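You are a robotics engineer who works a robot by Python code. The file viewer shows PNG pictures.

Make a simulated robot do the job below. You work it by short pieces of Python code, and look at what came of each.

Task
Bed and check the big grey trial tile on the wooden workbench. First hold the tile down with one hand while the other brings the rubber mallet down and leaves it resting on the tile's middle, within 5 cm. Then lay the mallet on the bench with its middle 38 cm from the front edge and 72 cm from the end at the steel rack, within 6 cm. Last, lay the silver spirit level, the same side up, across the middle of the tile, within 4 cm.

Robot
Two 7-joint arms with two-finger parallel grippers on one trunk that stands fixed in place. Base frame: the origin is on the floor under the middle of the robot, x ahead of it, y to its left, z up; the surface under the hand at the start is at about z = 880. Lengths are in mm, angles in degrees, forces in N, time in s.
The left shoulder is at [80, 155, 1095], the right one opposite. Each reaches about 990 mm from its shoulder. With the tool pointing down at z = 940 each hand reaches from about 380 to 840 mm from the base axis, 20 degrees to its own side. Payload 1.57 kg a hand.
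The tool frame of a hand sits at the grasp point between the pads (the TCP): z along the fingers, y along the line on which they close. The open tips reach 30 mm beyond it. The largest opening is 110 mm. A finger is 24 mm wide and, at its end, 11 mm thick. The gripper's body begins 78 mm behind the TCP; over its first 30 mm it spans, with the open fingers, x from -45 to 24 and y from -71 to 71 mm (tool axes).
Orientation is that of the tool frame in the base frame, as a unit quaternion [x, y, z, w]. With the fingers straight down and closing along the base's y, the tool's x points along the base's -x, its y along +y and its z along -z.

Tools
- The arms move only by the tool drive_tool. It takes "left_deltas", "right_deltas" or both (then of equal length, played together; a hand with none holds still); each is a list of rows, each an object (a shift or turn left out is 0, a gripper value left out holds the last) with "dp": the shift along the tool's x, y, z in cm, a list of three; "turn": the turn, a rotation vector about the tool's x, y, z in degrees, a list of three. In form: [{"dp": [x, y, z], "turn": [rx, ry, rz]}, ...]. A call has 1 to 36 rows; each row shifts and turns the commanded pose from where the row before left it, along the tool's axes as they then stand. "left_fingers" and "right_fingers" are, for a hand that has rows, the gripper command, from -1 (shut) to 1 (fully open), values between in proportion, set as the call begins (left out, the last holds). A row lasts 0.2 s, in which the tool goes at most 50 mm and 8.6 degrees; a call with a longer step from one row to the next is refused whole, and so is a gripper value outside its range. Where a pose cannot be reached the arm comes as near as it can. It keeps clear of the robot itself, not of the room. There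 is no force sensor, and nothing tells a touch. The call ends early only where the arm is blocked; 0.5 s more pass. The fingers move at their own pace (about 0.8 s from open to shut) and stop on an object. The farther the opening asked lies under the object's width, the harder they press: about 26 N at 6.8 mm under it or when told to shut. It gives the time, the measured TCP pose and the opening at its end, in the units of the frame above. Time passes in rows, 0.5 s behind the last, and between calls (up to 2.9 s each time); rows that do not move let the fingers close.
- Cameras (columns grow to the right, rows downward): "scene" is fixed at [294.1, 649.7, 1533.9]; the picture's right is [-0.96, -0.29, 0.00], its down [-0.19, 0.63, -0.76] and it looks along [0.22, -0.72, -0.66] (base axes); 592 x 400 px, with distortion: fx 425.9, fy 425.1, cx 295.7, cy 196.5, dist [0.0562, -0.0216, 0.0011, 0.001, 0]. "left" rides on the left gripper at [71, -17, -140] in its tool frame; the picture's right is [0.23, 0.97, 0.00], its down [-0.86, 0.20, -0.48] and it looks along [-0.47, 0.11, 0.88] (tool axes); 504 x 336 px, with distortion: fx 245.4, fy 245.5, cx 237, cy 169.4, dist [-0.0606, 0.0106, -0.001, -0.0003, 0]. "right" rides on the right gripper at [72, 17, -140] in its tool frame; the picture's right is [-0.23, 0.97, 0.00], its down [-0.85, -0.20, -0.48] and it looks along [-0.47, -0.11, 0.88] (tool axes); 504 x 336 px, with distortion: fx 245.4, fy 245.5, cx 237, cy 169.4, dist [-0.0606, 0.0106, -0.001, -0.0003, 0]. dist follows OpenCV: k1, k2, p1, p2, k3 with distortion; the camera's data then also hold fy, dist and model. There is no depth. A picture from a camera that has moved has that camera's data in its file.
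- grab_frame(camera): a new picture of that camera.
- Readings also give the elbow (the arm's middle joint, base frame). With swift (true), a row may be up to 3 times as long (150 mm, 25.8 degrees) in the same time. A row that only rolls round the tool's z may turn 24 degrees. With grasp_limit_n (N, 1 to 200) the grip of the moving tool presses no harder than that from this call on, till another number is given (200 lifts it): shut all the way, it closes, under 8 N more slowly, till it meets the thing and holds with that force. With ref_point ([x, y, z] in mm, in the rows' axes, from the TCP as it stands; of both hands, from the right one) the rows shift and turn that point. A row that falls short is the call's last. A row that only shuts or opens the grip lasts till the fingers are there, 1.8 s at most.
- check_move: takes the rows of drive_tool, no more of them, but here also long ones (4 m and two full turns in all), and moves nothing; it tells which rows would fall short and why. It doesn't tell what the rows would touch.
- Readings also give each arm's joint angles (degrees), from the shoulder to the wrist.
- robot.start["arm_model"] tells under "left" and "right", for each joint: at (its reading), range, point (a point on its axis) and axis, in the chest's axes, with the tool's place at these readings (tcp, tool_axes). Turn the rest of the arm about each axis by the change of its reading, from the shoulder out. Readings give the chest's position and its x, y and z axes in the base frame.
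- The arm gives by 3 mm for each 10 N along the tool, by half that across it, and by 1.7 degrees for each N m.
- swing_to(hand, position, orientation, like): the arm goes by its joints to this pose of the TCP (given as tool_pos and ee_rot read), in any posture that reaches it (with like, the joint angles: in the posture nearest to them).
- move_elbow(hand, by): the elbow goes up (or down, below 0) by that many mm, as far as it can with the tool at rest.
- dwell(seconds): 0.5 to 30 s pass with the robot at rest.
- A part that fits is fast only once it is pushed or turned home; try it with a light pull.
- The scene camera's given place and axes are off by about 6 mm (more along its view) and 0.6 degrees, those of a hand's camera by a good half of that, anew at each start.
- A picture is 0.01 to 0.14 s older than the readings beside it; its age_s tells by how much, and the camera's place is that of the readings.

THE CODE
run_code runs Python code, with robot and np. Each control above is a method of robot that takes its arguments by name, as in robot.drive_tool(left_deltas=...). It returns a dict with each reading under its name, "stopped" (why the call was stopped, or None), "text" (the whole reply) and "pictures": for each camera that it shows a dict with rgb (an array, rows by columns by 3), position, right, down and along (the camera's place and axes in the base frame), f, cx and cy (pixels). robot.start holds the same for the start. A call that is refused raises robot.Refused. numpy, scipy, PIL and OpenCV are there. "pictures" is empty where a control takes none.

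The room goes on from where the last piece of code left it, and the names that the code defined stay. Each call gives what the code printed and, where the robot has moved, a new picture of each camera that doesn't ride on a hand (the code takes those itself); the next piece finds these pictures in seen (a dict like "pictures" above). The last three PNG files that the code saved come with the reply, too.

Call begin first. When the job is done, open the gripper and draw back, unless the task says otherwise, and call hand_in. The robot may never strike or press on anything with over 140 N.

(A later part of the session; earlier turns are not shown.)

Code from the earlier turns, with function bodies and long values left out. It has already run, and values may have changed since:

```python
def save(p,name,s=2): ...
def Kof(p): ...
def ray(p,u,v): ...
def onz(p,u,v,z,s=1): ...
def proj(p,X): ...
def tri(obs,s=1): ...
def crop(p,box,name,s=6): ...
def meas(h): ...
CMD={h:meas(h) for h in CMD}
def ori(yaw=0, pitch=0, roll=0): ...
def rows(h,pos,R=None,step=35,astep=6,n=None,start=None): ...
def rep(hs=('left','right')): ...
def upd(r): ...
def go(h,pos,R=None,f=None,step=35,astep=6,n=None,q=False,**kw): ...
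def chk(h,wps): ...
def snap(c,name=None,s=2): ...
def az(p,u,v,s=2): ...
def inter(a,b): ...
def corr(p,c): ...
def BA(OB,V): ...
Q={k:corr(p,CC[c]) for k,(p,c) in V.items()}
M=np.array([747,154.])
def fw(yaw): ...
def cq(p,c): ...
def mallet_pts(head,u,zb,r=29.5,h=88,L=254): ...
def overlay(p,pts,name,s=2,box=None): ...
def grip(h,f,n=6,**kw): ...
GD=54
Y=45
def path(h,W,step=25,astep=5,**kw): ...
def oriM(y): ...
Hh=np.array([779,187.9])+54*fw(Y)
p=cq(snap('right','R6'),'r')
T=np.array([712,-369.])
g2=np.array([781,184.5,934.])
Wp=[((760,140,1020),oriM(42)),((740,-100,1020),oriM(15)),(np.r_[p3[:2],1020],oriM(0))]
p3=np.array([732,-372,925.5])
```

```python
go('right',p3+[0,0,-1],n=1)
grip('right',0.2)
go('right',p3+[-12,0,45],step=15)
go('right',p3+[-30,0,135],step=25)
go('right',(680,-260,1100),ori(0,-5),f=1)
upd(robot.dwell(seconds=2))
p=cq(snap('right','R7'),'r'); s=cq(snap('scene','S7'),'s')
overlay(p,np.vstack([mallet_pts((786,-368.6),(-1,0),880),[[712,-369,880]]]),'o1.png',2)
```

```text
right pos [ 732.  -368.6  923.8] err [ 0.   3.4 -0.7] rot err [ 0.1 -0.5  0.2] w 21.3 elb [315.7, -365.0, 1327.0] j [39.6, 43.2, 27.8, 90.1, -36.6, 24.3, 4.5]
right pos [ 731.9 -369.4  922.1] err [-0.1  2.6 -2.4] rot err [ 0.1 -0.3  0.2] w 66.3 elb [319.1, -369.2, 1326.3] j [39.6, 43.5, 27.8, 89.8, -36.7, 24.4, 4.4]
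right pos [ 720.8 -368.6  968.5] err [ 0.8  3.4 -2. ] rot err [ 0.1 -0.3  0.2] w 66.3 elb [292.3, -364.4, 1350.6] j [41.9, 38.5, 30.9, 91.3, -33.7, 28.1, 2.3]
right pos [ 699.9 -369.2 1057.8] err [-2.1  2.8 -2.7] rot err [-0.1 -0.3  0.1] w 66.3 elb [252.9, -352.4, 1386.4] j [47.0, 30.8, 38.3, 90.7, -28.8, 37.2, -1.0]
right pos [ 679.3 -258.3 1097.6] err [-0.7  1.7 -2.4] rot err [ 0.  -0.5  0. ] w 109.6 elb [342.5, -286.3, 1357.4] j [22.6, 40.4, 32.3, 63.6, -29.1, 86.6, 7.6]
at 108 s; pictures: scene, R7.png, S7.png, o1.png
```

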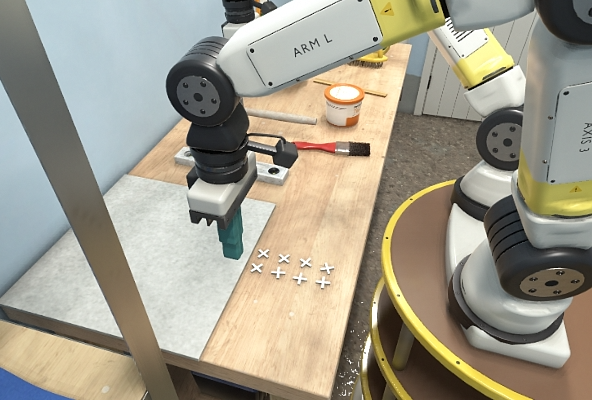

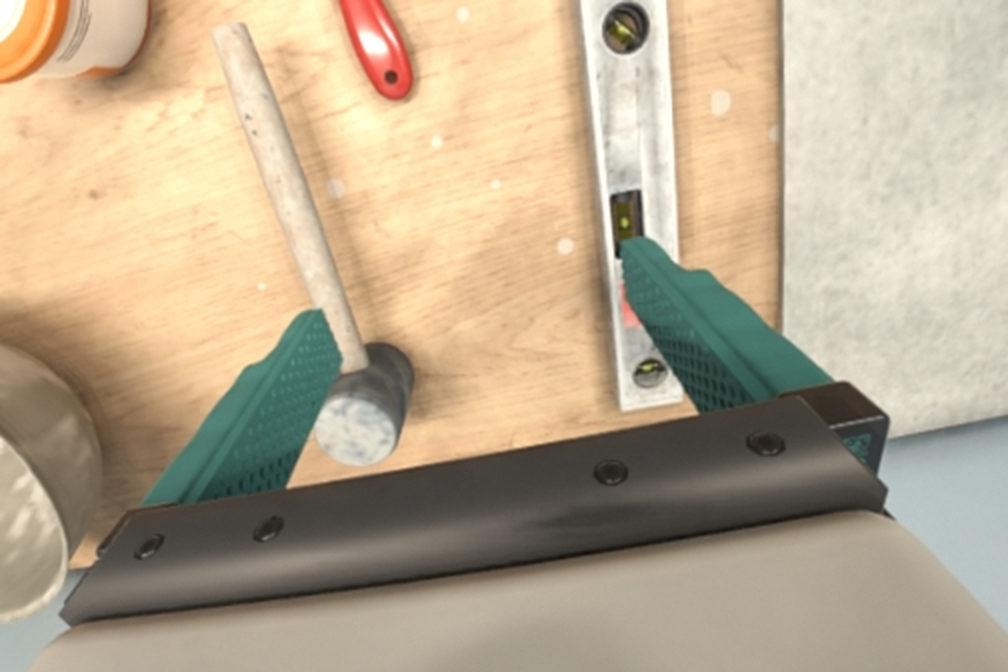

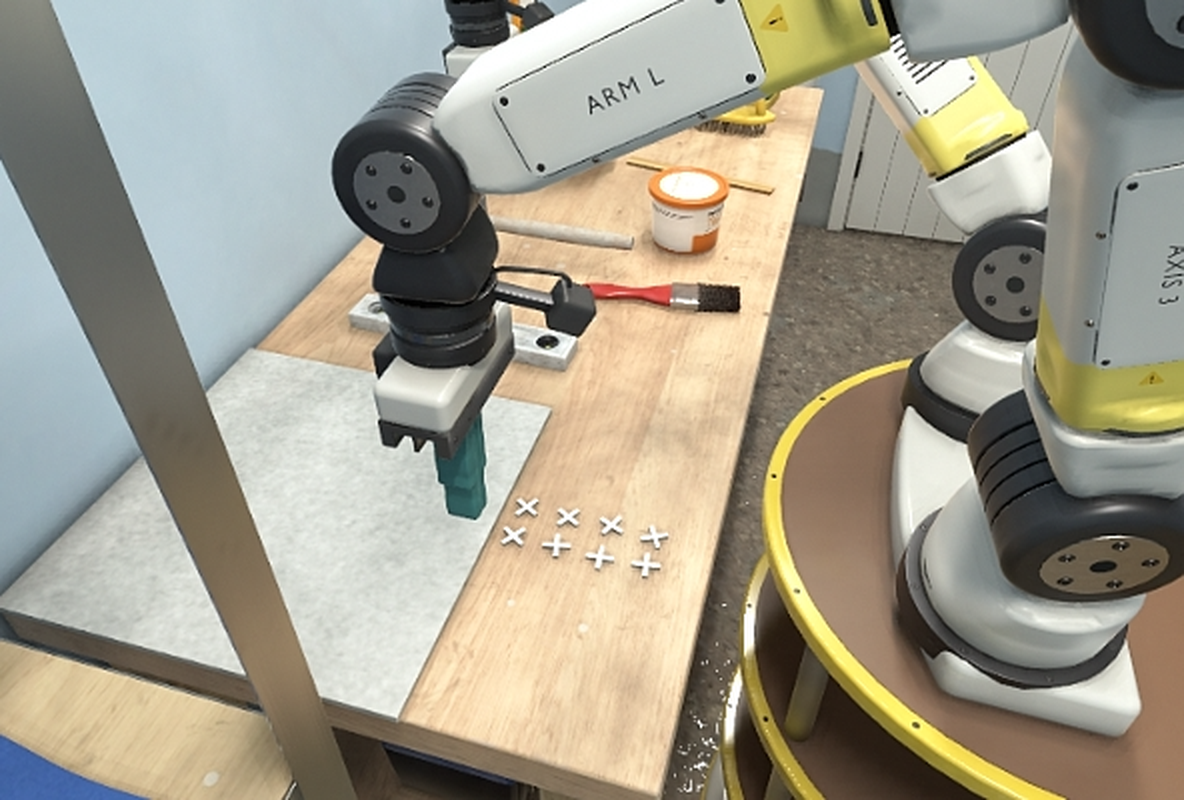

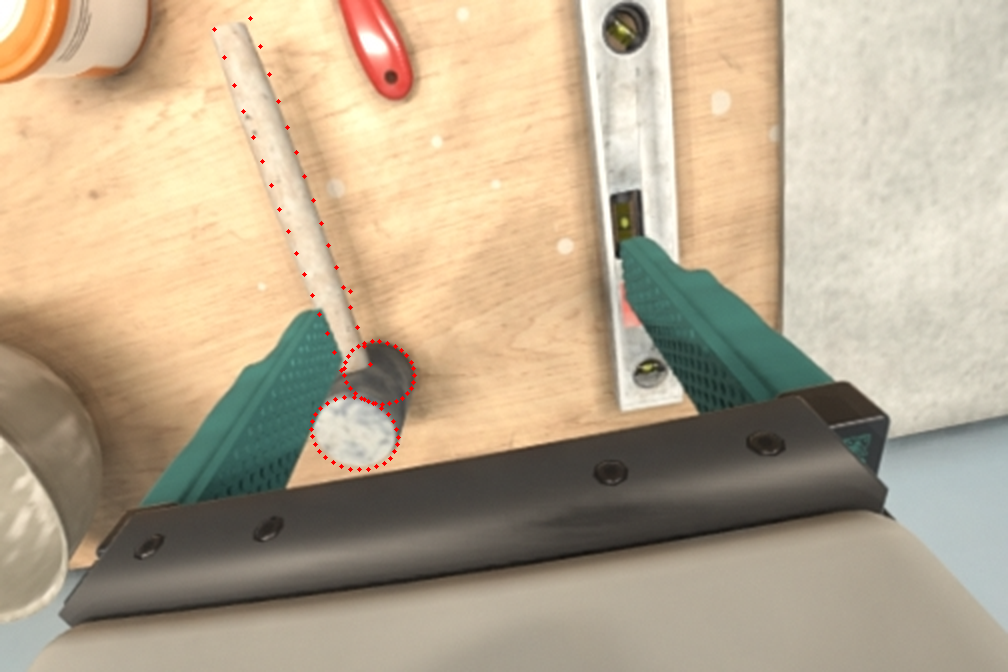

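```python
c=np.array([onz(Q['R1'],u,v,903,2) for u,v in [(572,39),(641,26),(673,401),(617,409)]]);print(c,c.mean(0))
print([onz(p,u,v,903,2) for u,v in [(625,28),(650,372),(621,410),(683,402)]])
LC=c.mean(0)[:2]; d=(c[2]+c[3]-c[0]-c[1]); LY=np.degrees(np.arctan2(d[1],d[0])); print(LC,LY,np.linalg.norm(d)/2)
for t,y in [(10,20),(15,20),(20,0),(20,20),(25,0)]:
    print(t,y,end=' ')
    chk('right',[(np.r_[LC,1000],ori(LY,t)),(np.r_[LC,915],ori(LY,t)),(np.r_[LC,980],ori(LY,t)),(np.r_[M,980],ori(y,t)),(np.r_[M,923],ori(y,t))])
```

```text
[[ 553.3 -171.6  903. ]
 [ 555.8 -122.2  903. ]
 [ 854.4 -131.5  903. ]
 [ 851.7 -181.4  903. ]] [ 703.8 -151.7  903. ]
[array([ 584.2, -146.5,  903. ]), array([ 820.8, -153.3,  903. ]), array([ 850.6, -179.2,  903. ]), array([ 854.4, -129.2,  903. ])]
[ 703.8 -151.7] -1.834268147643451 298.66819706652814
10 20 every row is in reach
15 20 every row is in reach
20 0 every row is in reach
20 20 every row is in reach
25 0 every row is in reach
at 108 s; pictures: scene
```

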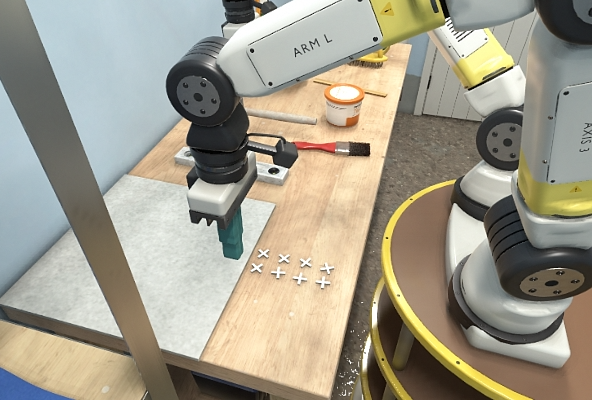

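```python
LC=np.array([703.5,-151]); TL=17
def level_pts(c,yaw,z):
    a=fw(yaw);b=fw(yaw+90)
    pts=[c+a*s+b*t for s in np.linspace(-149.5,149.5,21) for t in(-25,25)]+[c+a*s+b*t for s in(-149.5,149.5) for t in(-12,0,12)]
    return np.c_[np.array(pts),np.full(len(pts),z)]
gl=np.r_[LC-6*fw(LY),915.]
go('right',gl+[0,0,120],ori(LY,TL))
CMD['right']=meas('right')
chk('right',[(np.r_[M,980],ori(0,TL)),(np.r_[M,923],ori(0,TL))])
go('right',gl+[0,0,75],ori(LY,TL),step=15)
snap('right','R8')
go('right',gl+[0,0,38],ori(LY,TL),step=12)
p=cq(snap('right','R9'),'r')
overlay(p,level_pts(LC,LY,902.5),'o1.png',2)
```

```text
right pos [ 694.5 -148.9 1032.3] err [-3.   1.9 -2.7] rot err [ 0.  -0.   0.2] w 109.6 elb [311.9, -259.8, 1394.3] j [17.8, 32.6, 31.0, 93.0, -38.2, 47.7, 30.7]
every row is in reach
right pos [ 698.2 -148.8  990.3] err [0.7 2.  0.3] rot err [ 0.1 -0.   0.2] w 109.6 elb [332.8, -257.4, 1380.2] j [16.7, 35.6, 28.2, 94.8, -40.9, 42.9, 32.9]
right pos [ 699.5 -150.4  953.2] err [2.  0.4 0.2] rot err [ 0.1 -0.   0.2] w 109.6 elb [345.8, -258.4, 1366.8] j [16.2, 38.5, 26.5, 96.2, -44.2, 39.0, 35.7]
at 112 s; pictures: scene, R8.png, R9.png, o1.png
```

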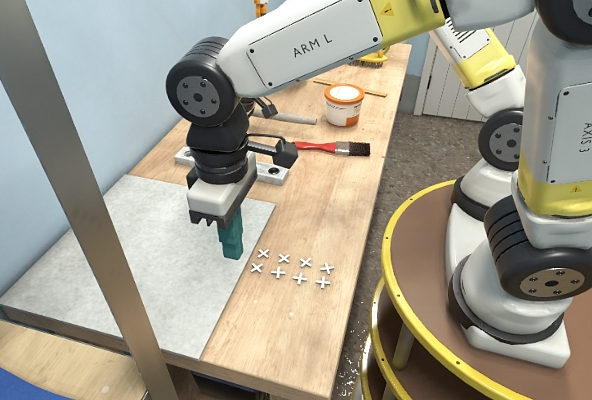

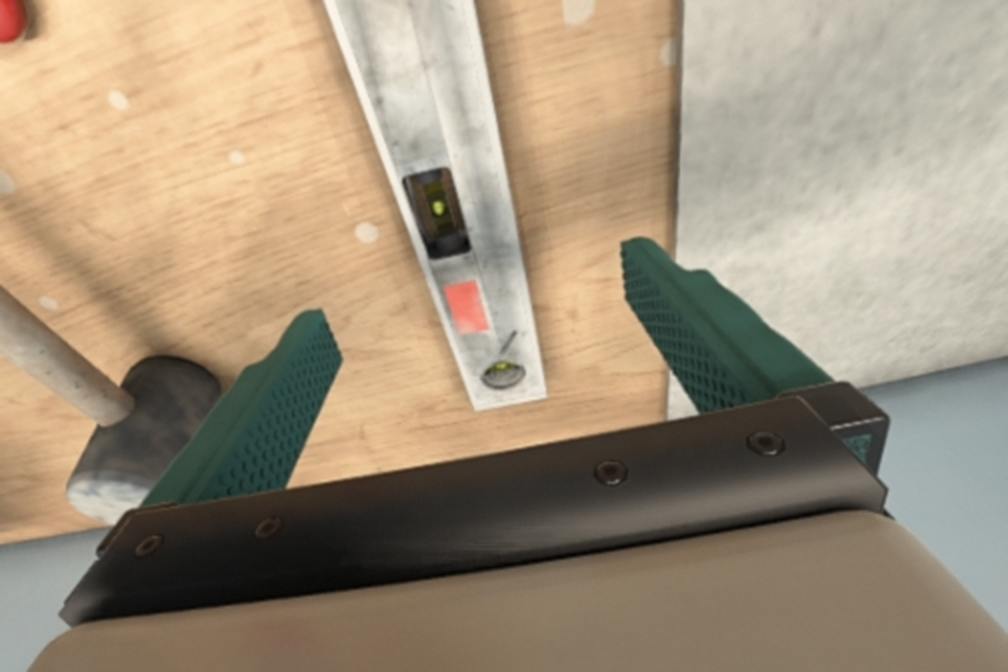

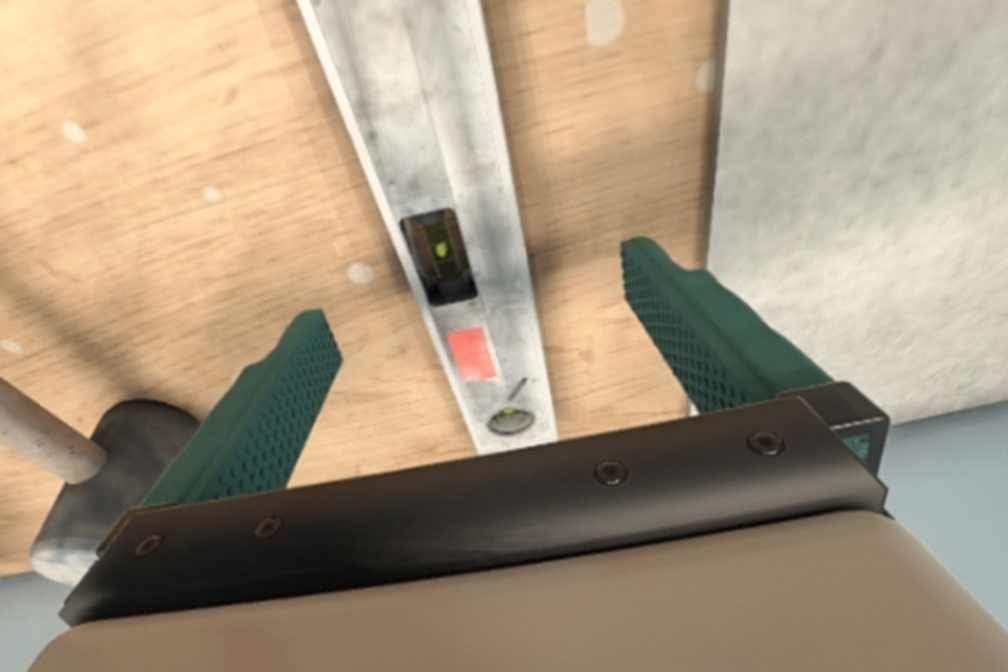

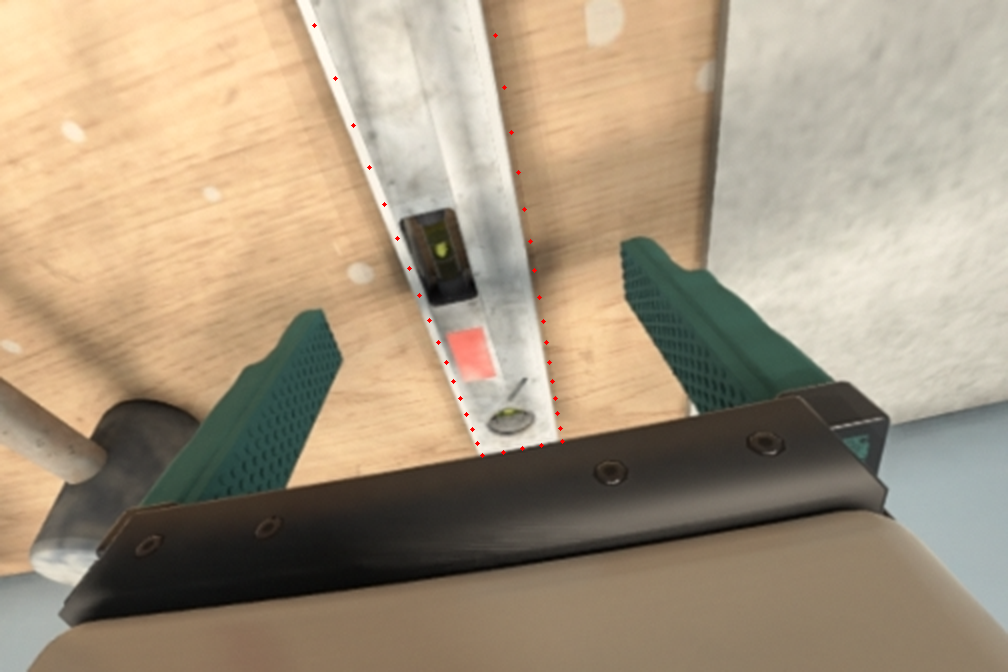

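```python
gl=gl+[-1,-2,0.5]
go('right',gl,step=10,f=0.5)
snap('right','R8')
grip('right',-1)
GL=meas('right'); snap('right','G0')
go('right',gl+[0,0,45],step=10)
snap('right','G1')
```

```text
right pos [ 699.8 -151.4  916.8] err [3.3 1.4 1.3] rot err [-0.   0.1 -0.3] w 82.9 elb [359.1, -254.2, 1353.3] j [14.8, 41.3, 23.3, 97.2, -46.7, 35.0, 38.6]
right pos [ 699.9 -151.5  917.2] err [3.4 1.3 1.7] rot err [-0.1 -0.2 -0.1] w 49.8 elb [360.0, -254.0, 1355.9] j [14.7, 41.2, 23.1, 97.4, -46.8, 34.6, 38.7]
right pos [ 698.2 -153.7  962.2] err [ 1.7 -0.9  1.7] rot err [-0.  -0.1 -0.4] w 49.8 elb [340.7, -264.2, 1369.7] j [17.0, 37.8, 27.5, 96.1, -44.1, 40.0, 35.7]
at 117 s; pictures: scene, R8.png, G0.png, G1.png
```

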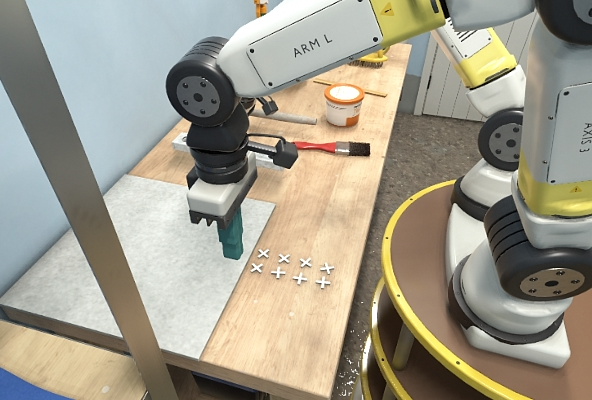

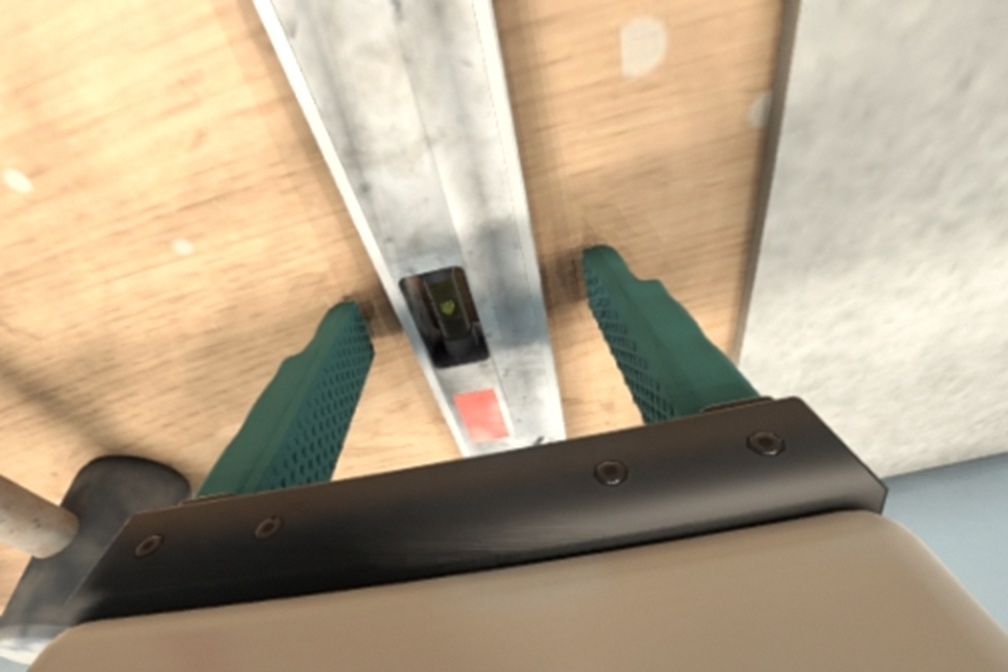

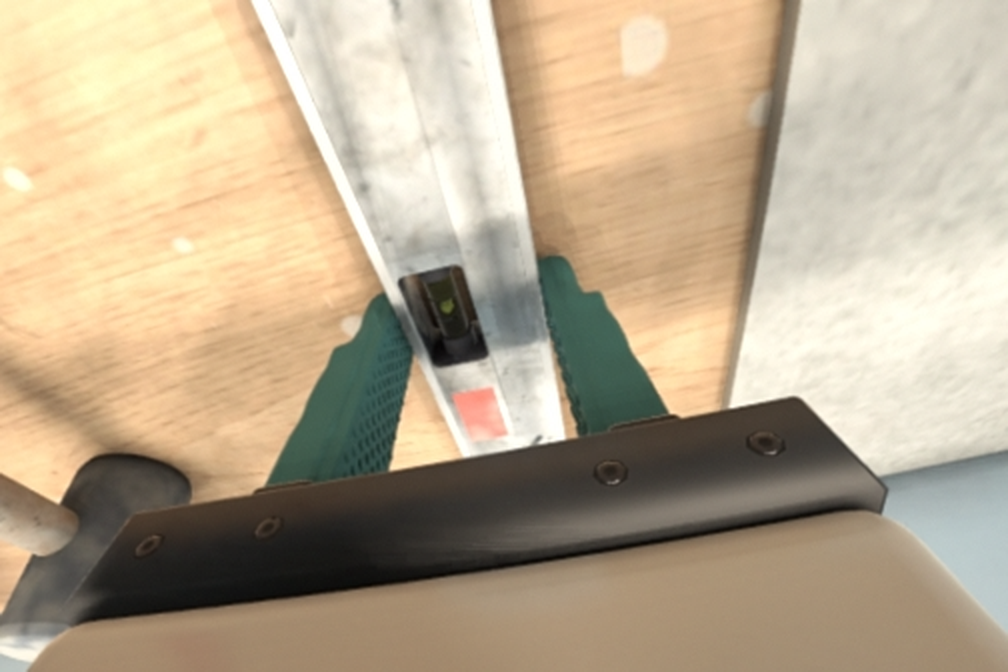

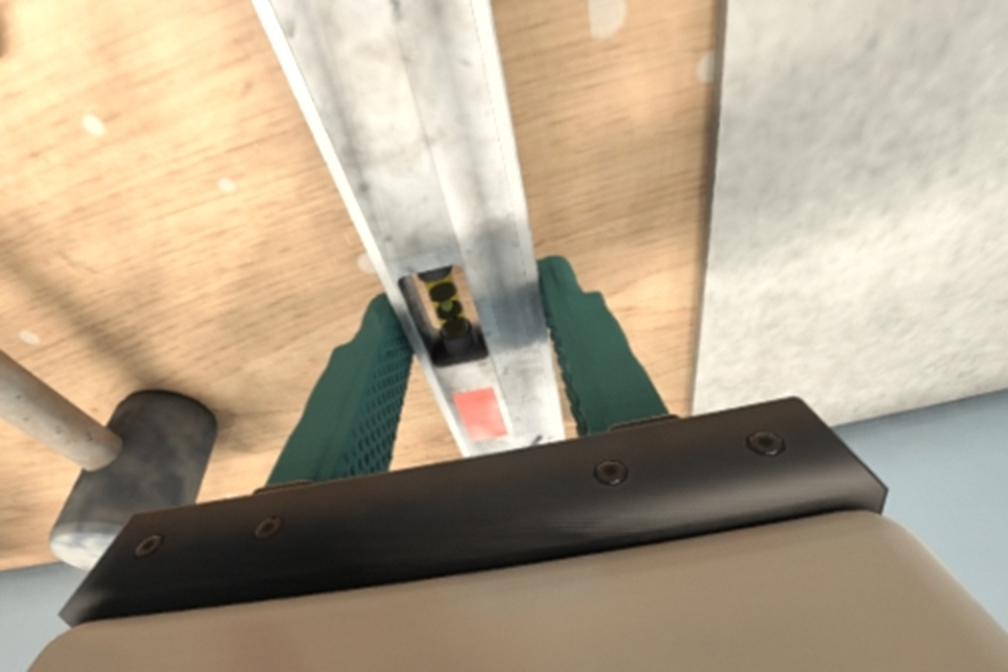

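```python
pl=np.array([742.5,154,924.5])
path('right',[(np.r_[gl[:2],975],ori(LY,TL)),(np.r_[pl[:2],975],ori(0,TL))])
go('right',pl+[0,0,12],step=12)
for dz in [4,1,-1.5,-3.5]: go('right',pl+[0,0,dz],n=2)
snap('right')
```

```text
left pos [ 499.9  273.4 1098.6] err [-0.1  3.4 -1.4] rot err [ 0.1 -0.1  0. ] w 0.0 elb [168.3, 230.3, 1470.6] j [12.1, 8.0, 2.0, 108.2, -10.7, 62.2, -5.5]
right pos [745.3 154.3 976.9] err [2.8 0.3 1.9] rot err [ 0.  -0.2 -0.1] w 49.8 elb [406.9, -68.0, 1290.9] j [-16.5, 57.9, 25.9, 61.7, -45.4, 59.5, 50.3]
right pos [744.2 155.8 937.5] err [1.7 1.8 1. ] rot err [ 0.  -0.4 -0.1] w 49.8 elb [416.9, -63.1, 1276.0] j [-16.6, 60.0, 24.2, 63.8, -46.4, 55.4, 52.2]
right pos [745.  154.5 928.3] err [ 2.5  0.5 -0.2] rot err [ 0.  -0.2 -0.1] w 49.8 elb [420.5, -66.1, 1274.5] j [-16.5, 60.5, 23.8, 64.2, -46.6, 54.5, 52.5]
right pos [746.  154.9 925.9] err [3.5 0.9 0.4] rot err [ 0.  -0.2 -0.1] w 49.8 elb [416.5, -65.7, 1271.4] j [-16.5, 60.6, 23.7, 64.2, -46.6, 54.3, 52.6]
right pos [745.1 155.1 926.3] err [2.6 1.1 3.3] rot err [ 0.  -0.2 -0.1] w 49.8 elb [420.8, -64.6, 1273.4] j [-16.6, 60.9, 23.7, 63.9, -46.6, 54.3, 52.5]
right pos [744.8 155.1 926.2] err [2.3 1.1 5.2] rot err [ 0.  -0.4  0. ] w 49.8 elb [420.8, -64.6, 1273.4] j [-16.6, 60.8, 23.6, 64.1, -46.6, 54.1, 52.6]
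at 124 s; pictures: scene, right.png
```

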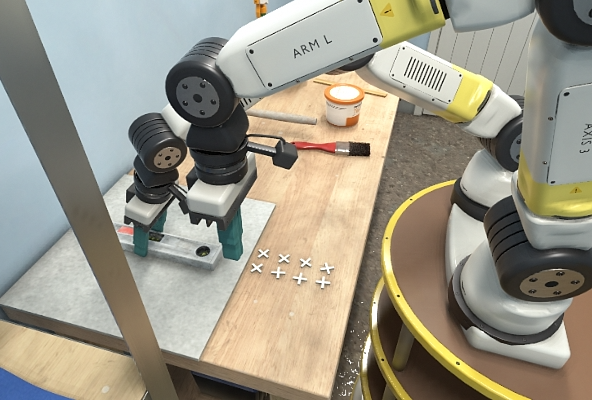

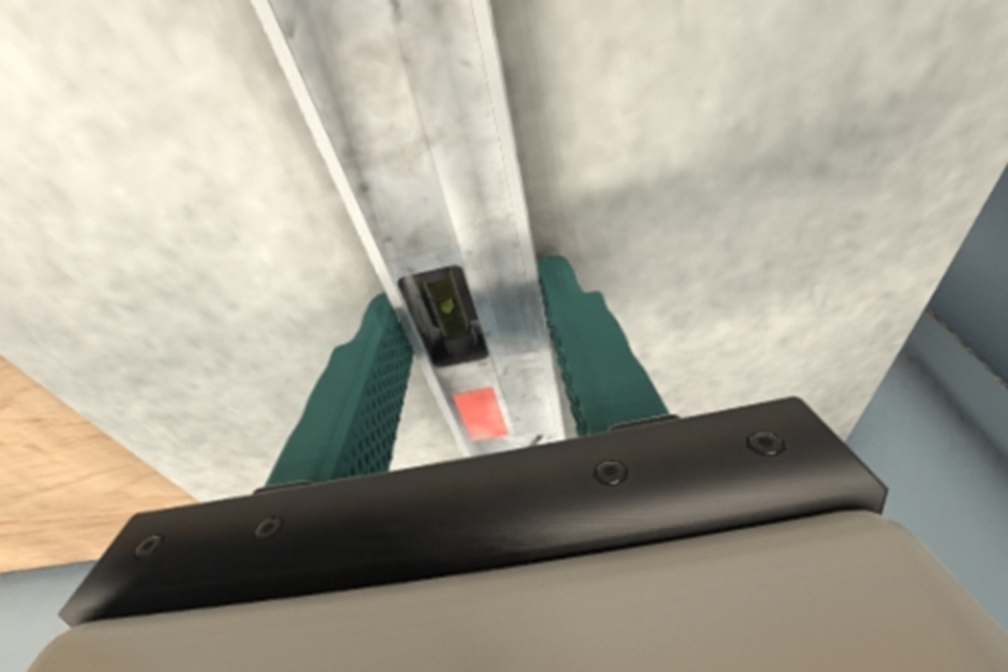

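```python
go('right',pl+[0,0,1],n=1)
grip('right',1)
go('right',pl+[-10,0,60],step=15)
go('right',(670,90,1090),ori(0,5))
p=cq(snap('right','F1'),'r')
overlay(p,np.vstack([level_pts(M,0,910.5),[[947,-46,888],[947,354,888],[547,-46,888],[547,354,888]]]),'o1.png',2)
go('right',(620,-300,1150),ori(0,-5))
go('left',(470,130,1150),ori(0,-10),f=1)
upd(robot.dwell(seconds=2))
p2_=cq(snap('right','F2'),'r')
overlay(p2_,np.vstack([mallet_pts((786,-368.6),(-1,0),880),[[712,-369,924]]]),'o2.png',2)
s=cq(snap('scene','F3'),'s')
```

```text
right pos [744.9 154.5 927.7] err [2.4 0.5 2.2] rot err [ 0.  -0.2 -0.1] w 49.8 elb [419.3, -64.8, 1270.4] j [-16.6, 60.6, 23.6, 64.2, -46.5, 54.3, 52.6]
right pos [745.  154.7 927.6] err [2.5 0.7 2.1] rot err [-0.2  0.1 -0.3] w 109.9 elb [424.6, -61.7, 1270.7] j [-16.8, 60.9, 23.7, 63.4, -46.3, 55.0, 52.2]
right pos [736.3 154.  984.6] err [3.8 0.  0.1] rot err [-0.2  0.1 -0.1] w 109.9 elb [404.2, -72.5, 1299.8] j [-16.4, 56.2, 26.4, 63.7, -45.3, 60.1, 51.1]
right pos [ 673.4   89.8 1091.3] err [ 3.4 -0.2  1.3] rot err [-0.1 -0.2 -0.1] w 109.9 elb [373.0, -126.8, 1357.5] j [-9.8, 44.8, 31.5, 66.2, -33.2, 76.7, 41.9]
right pos [ 621.2 -300.2 1149.4] err [ 1.2 -0.2 -0.6] rot err [ 0.2 -0.2 -0.2] w 109.9 elb [284.3, -299.6, 1399.6] j [29.6, 30.4, 32.9, 70.4, -24.8, 88.5, 2.6]
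left pos [ 470.6  129.3 1147.7] err [ 0.6 -0.7 -2.3] rot err [-0.1 -0.2  0. ] w 110.3 elb [178.0, 207.6, 1472.9] j [-0.7, 8.8, 9.8, 103.4, -8.6, 79.3, 13.8]
at 137 s; pictures: scene, F2.png, o2.png, F3.png
```

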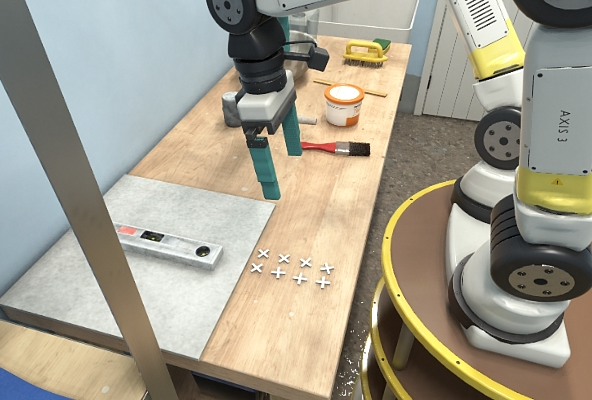

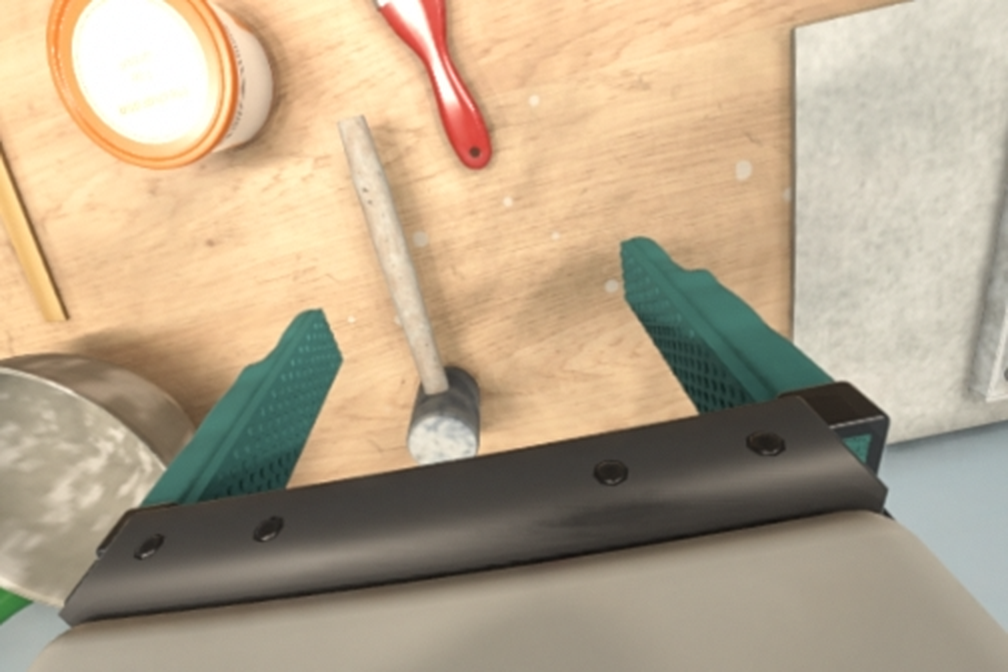

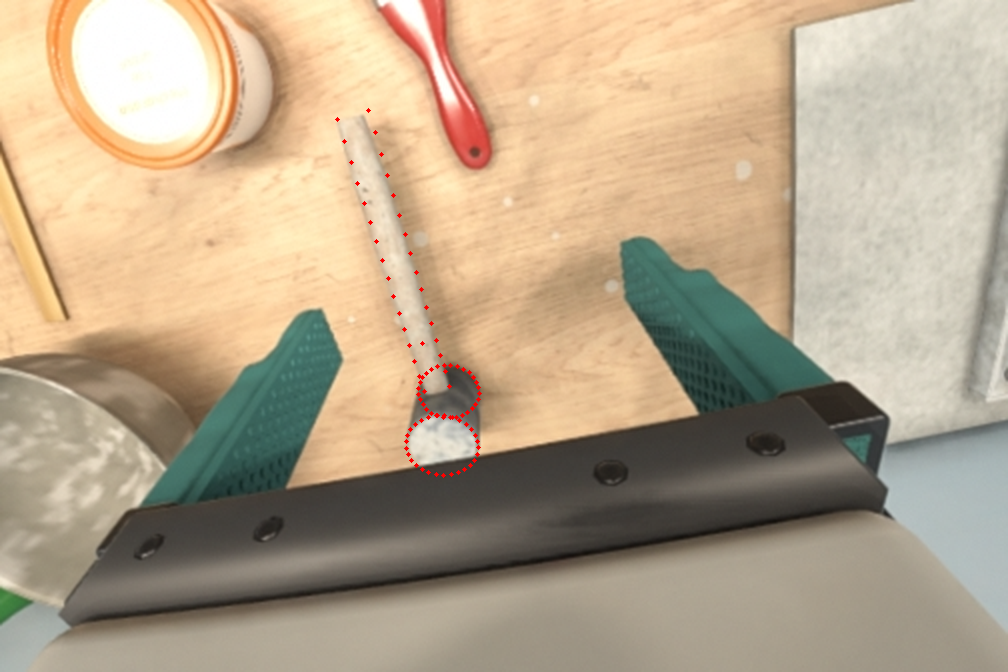

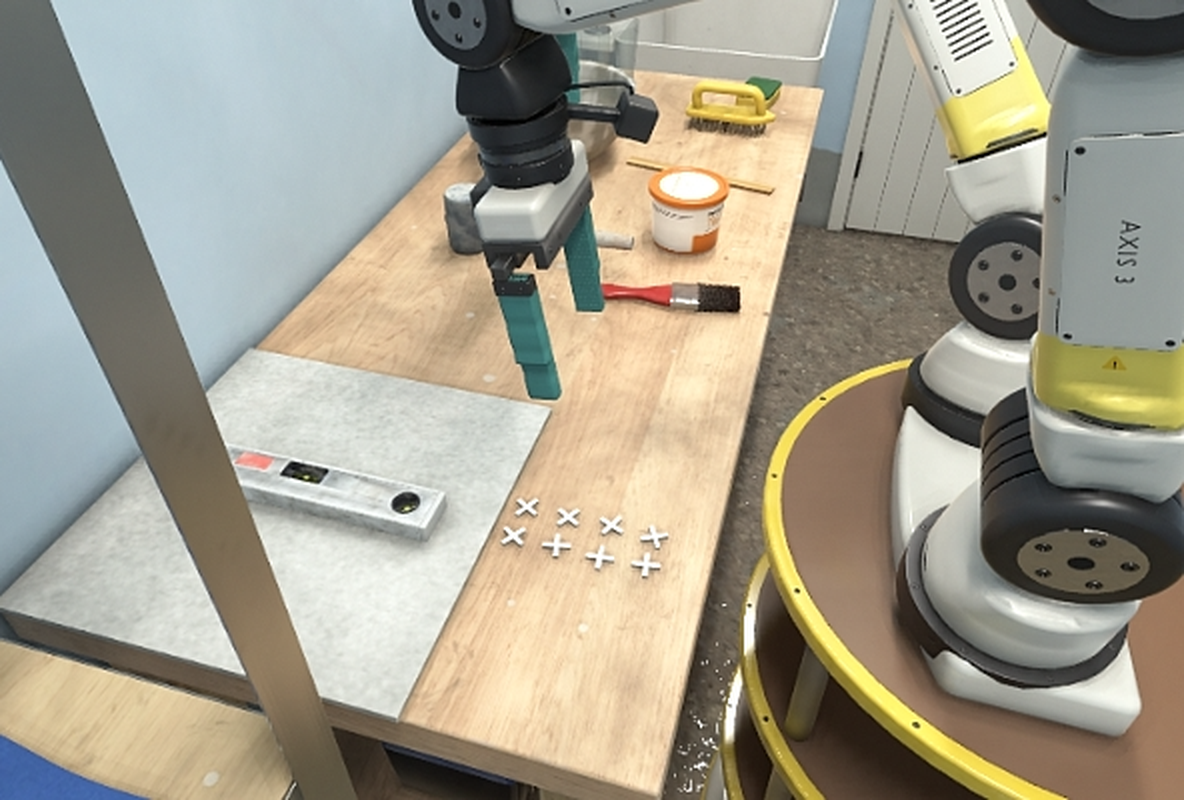

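View /workdir/runs/start0/o1.png

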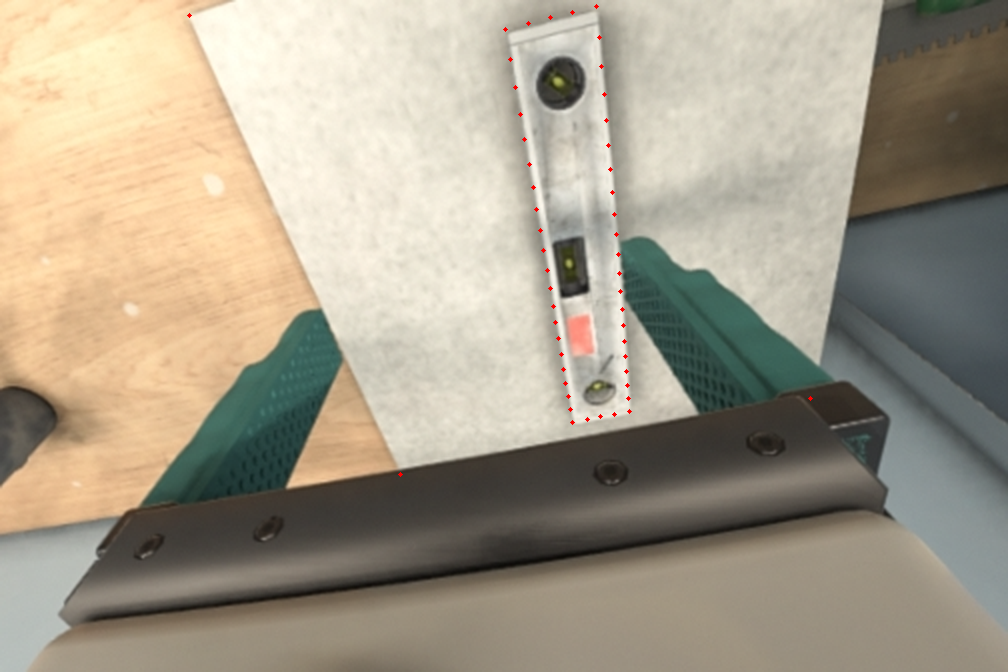

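Request:
hand_in()

```text
Handed in.
```

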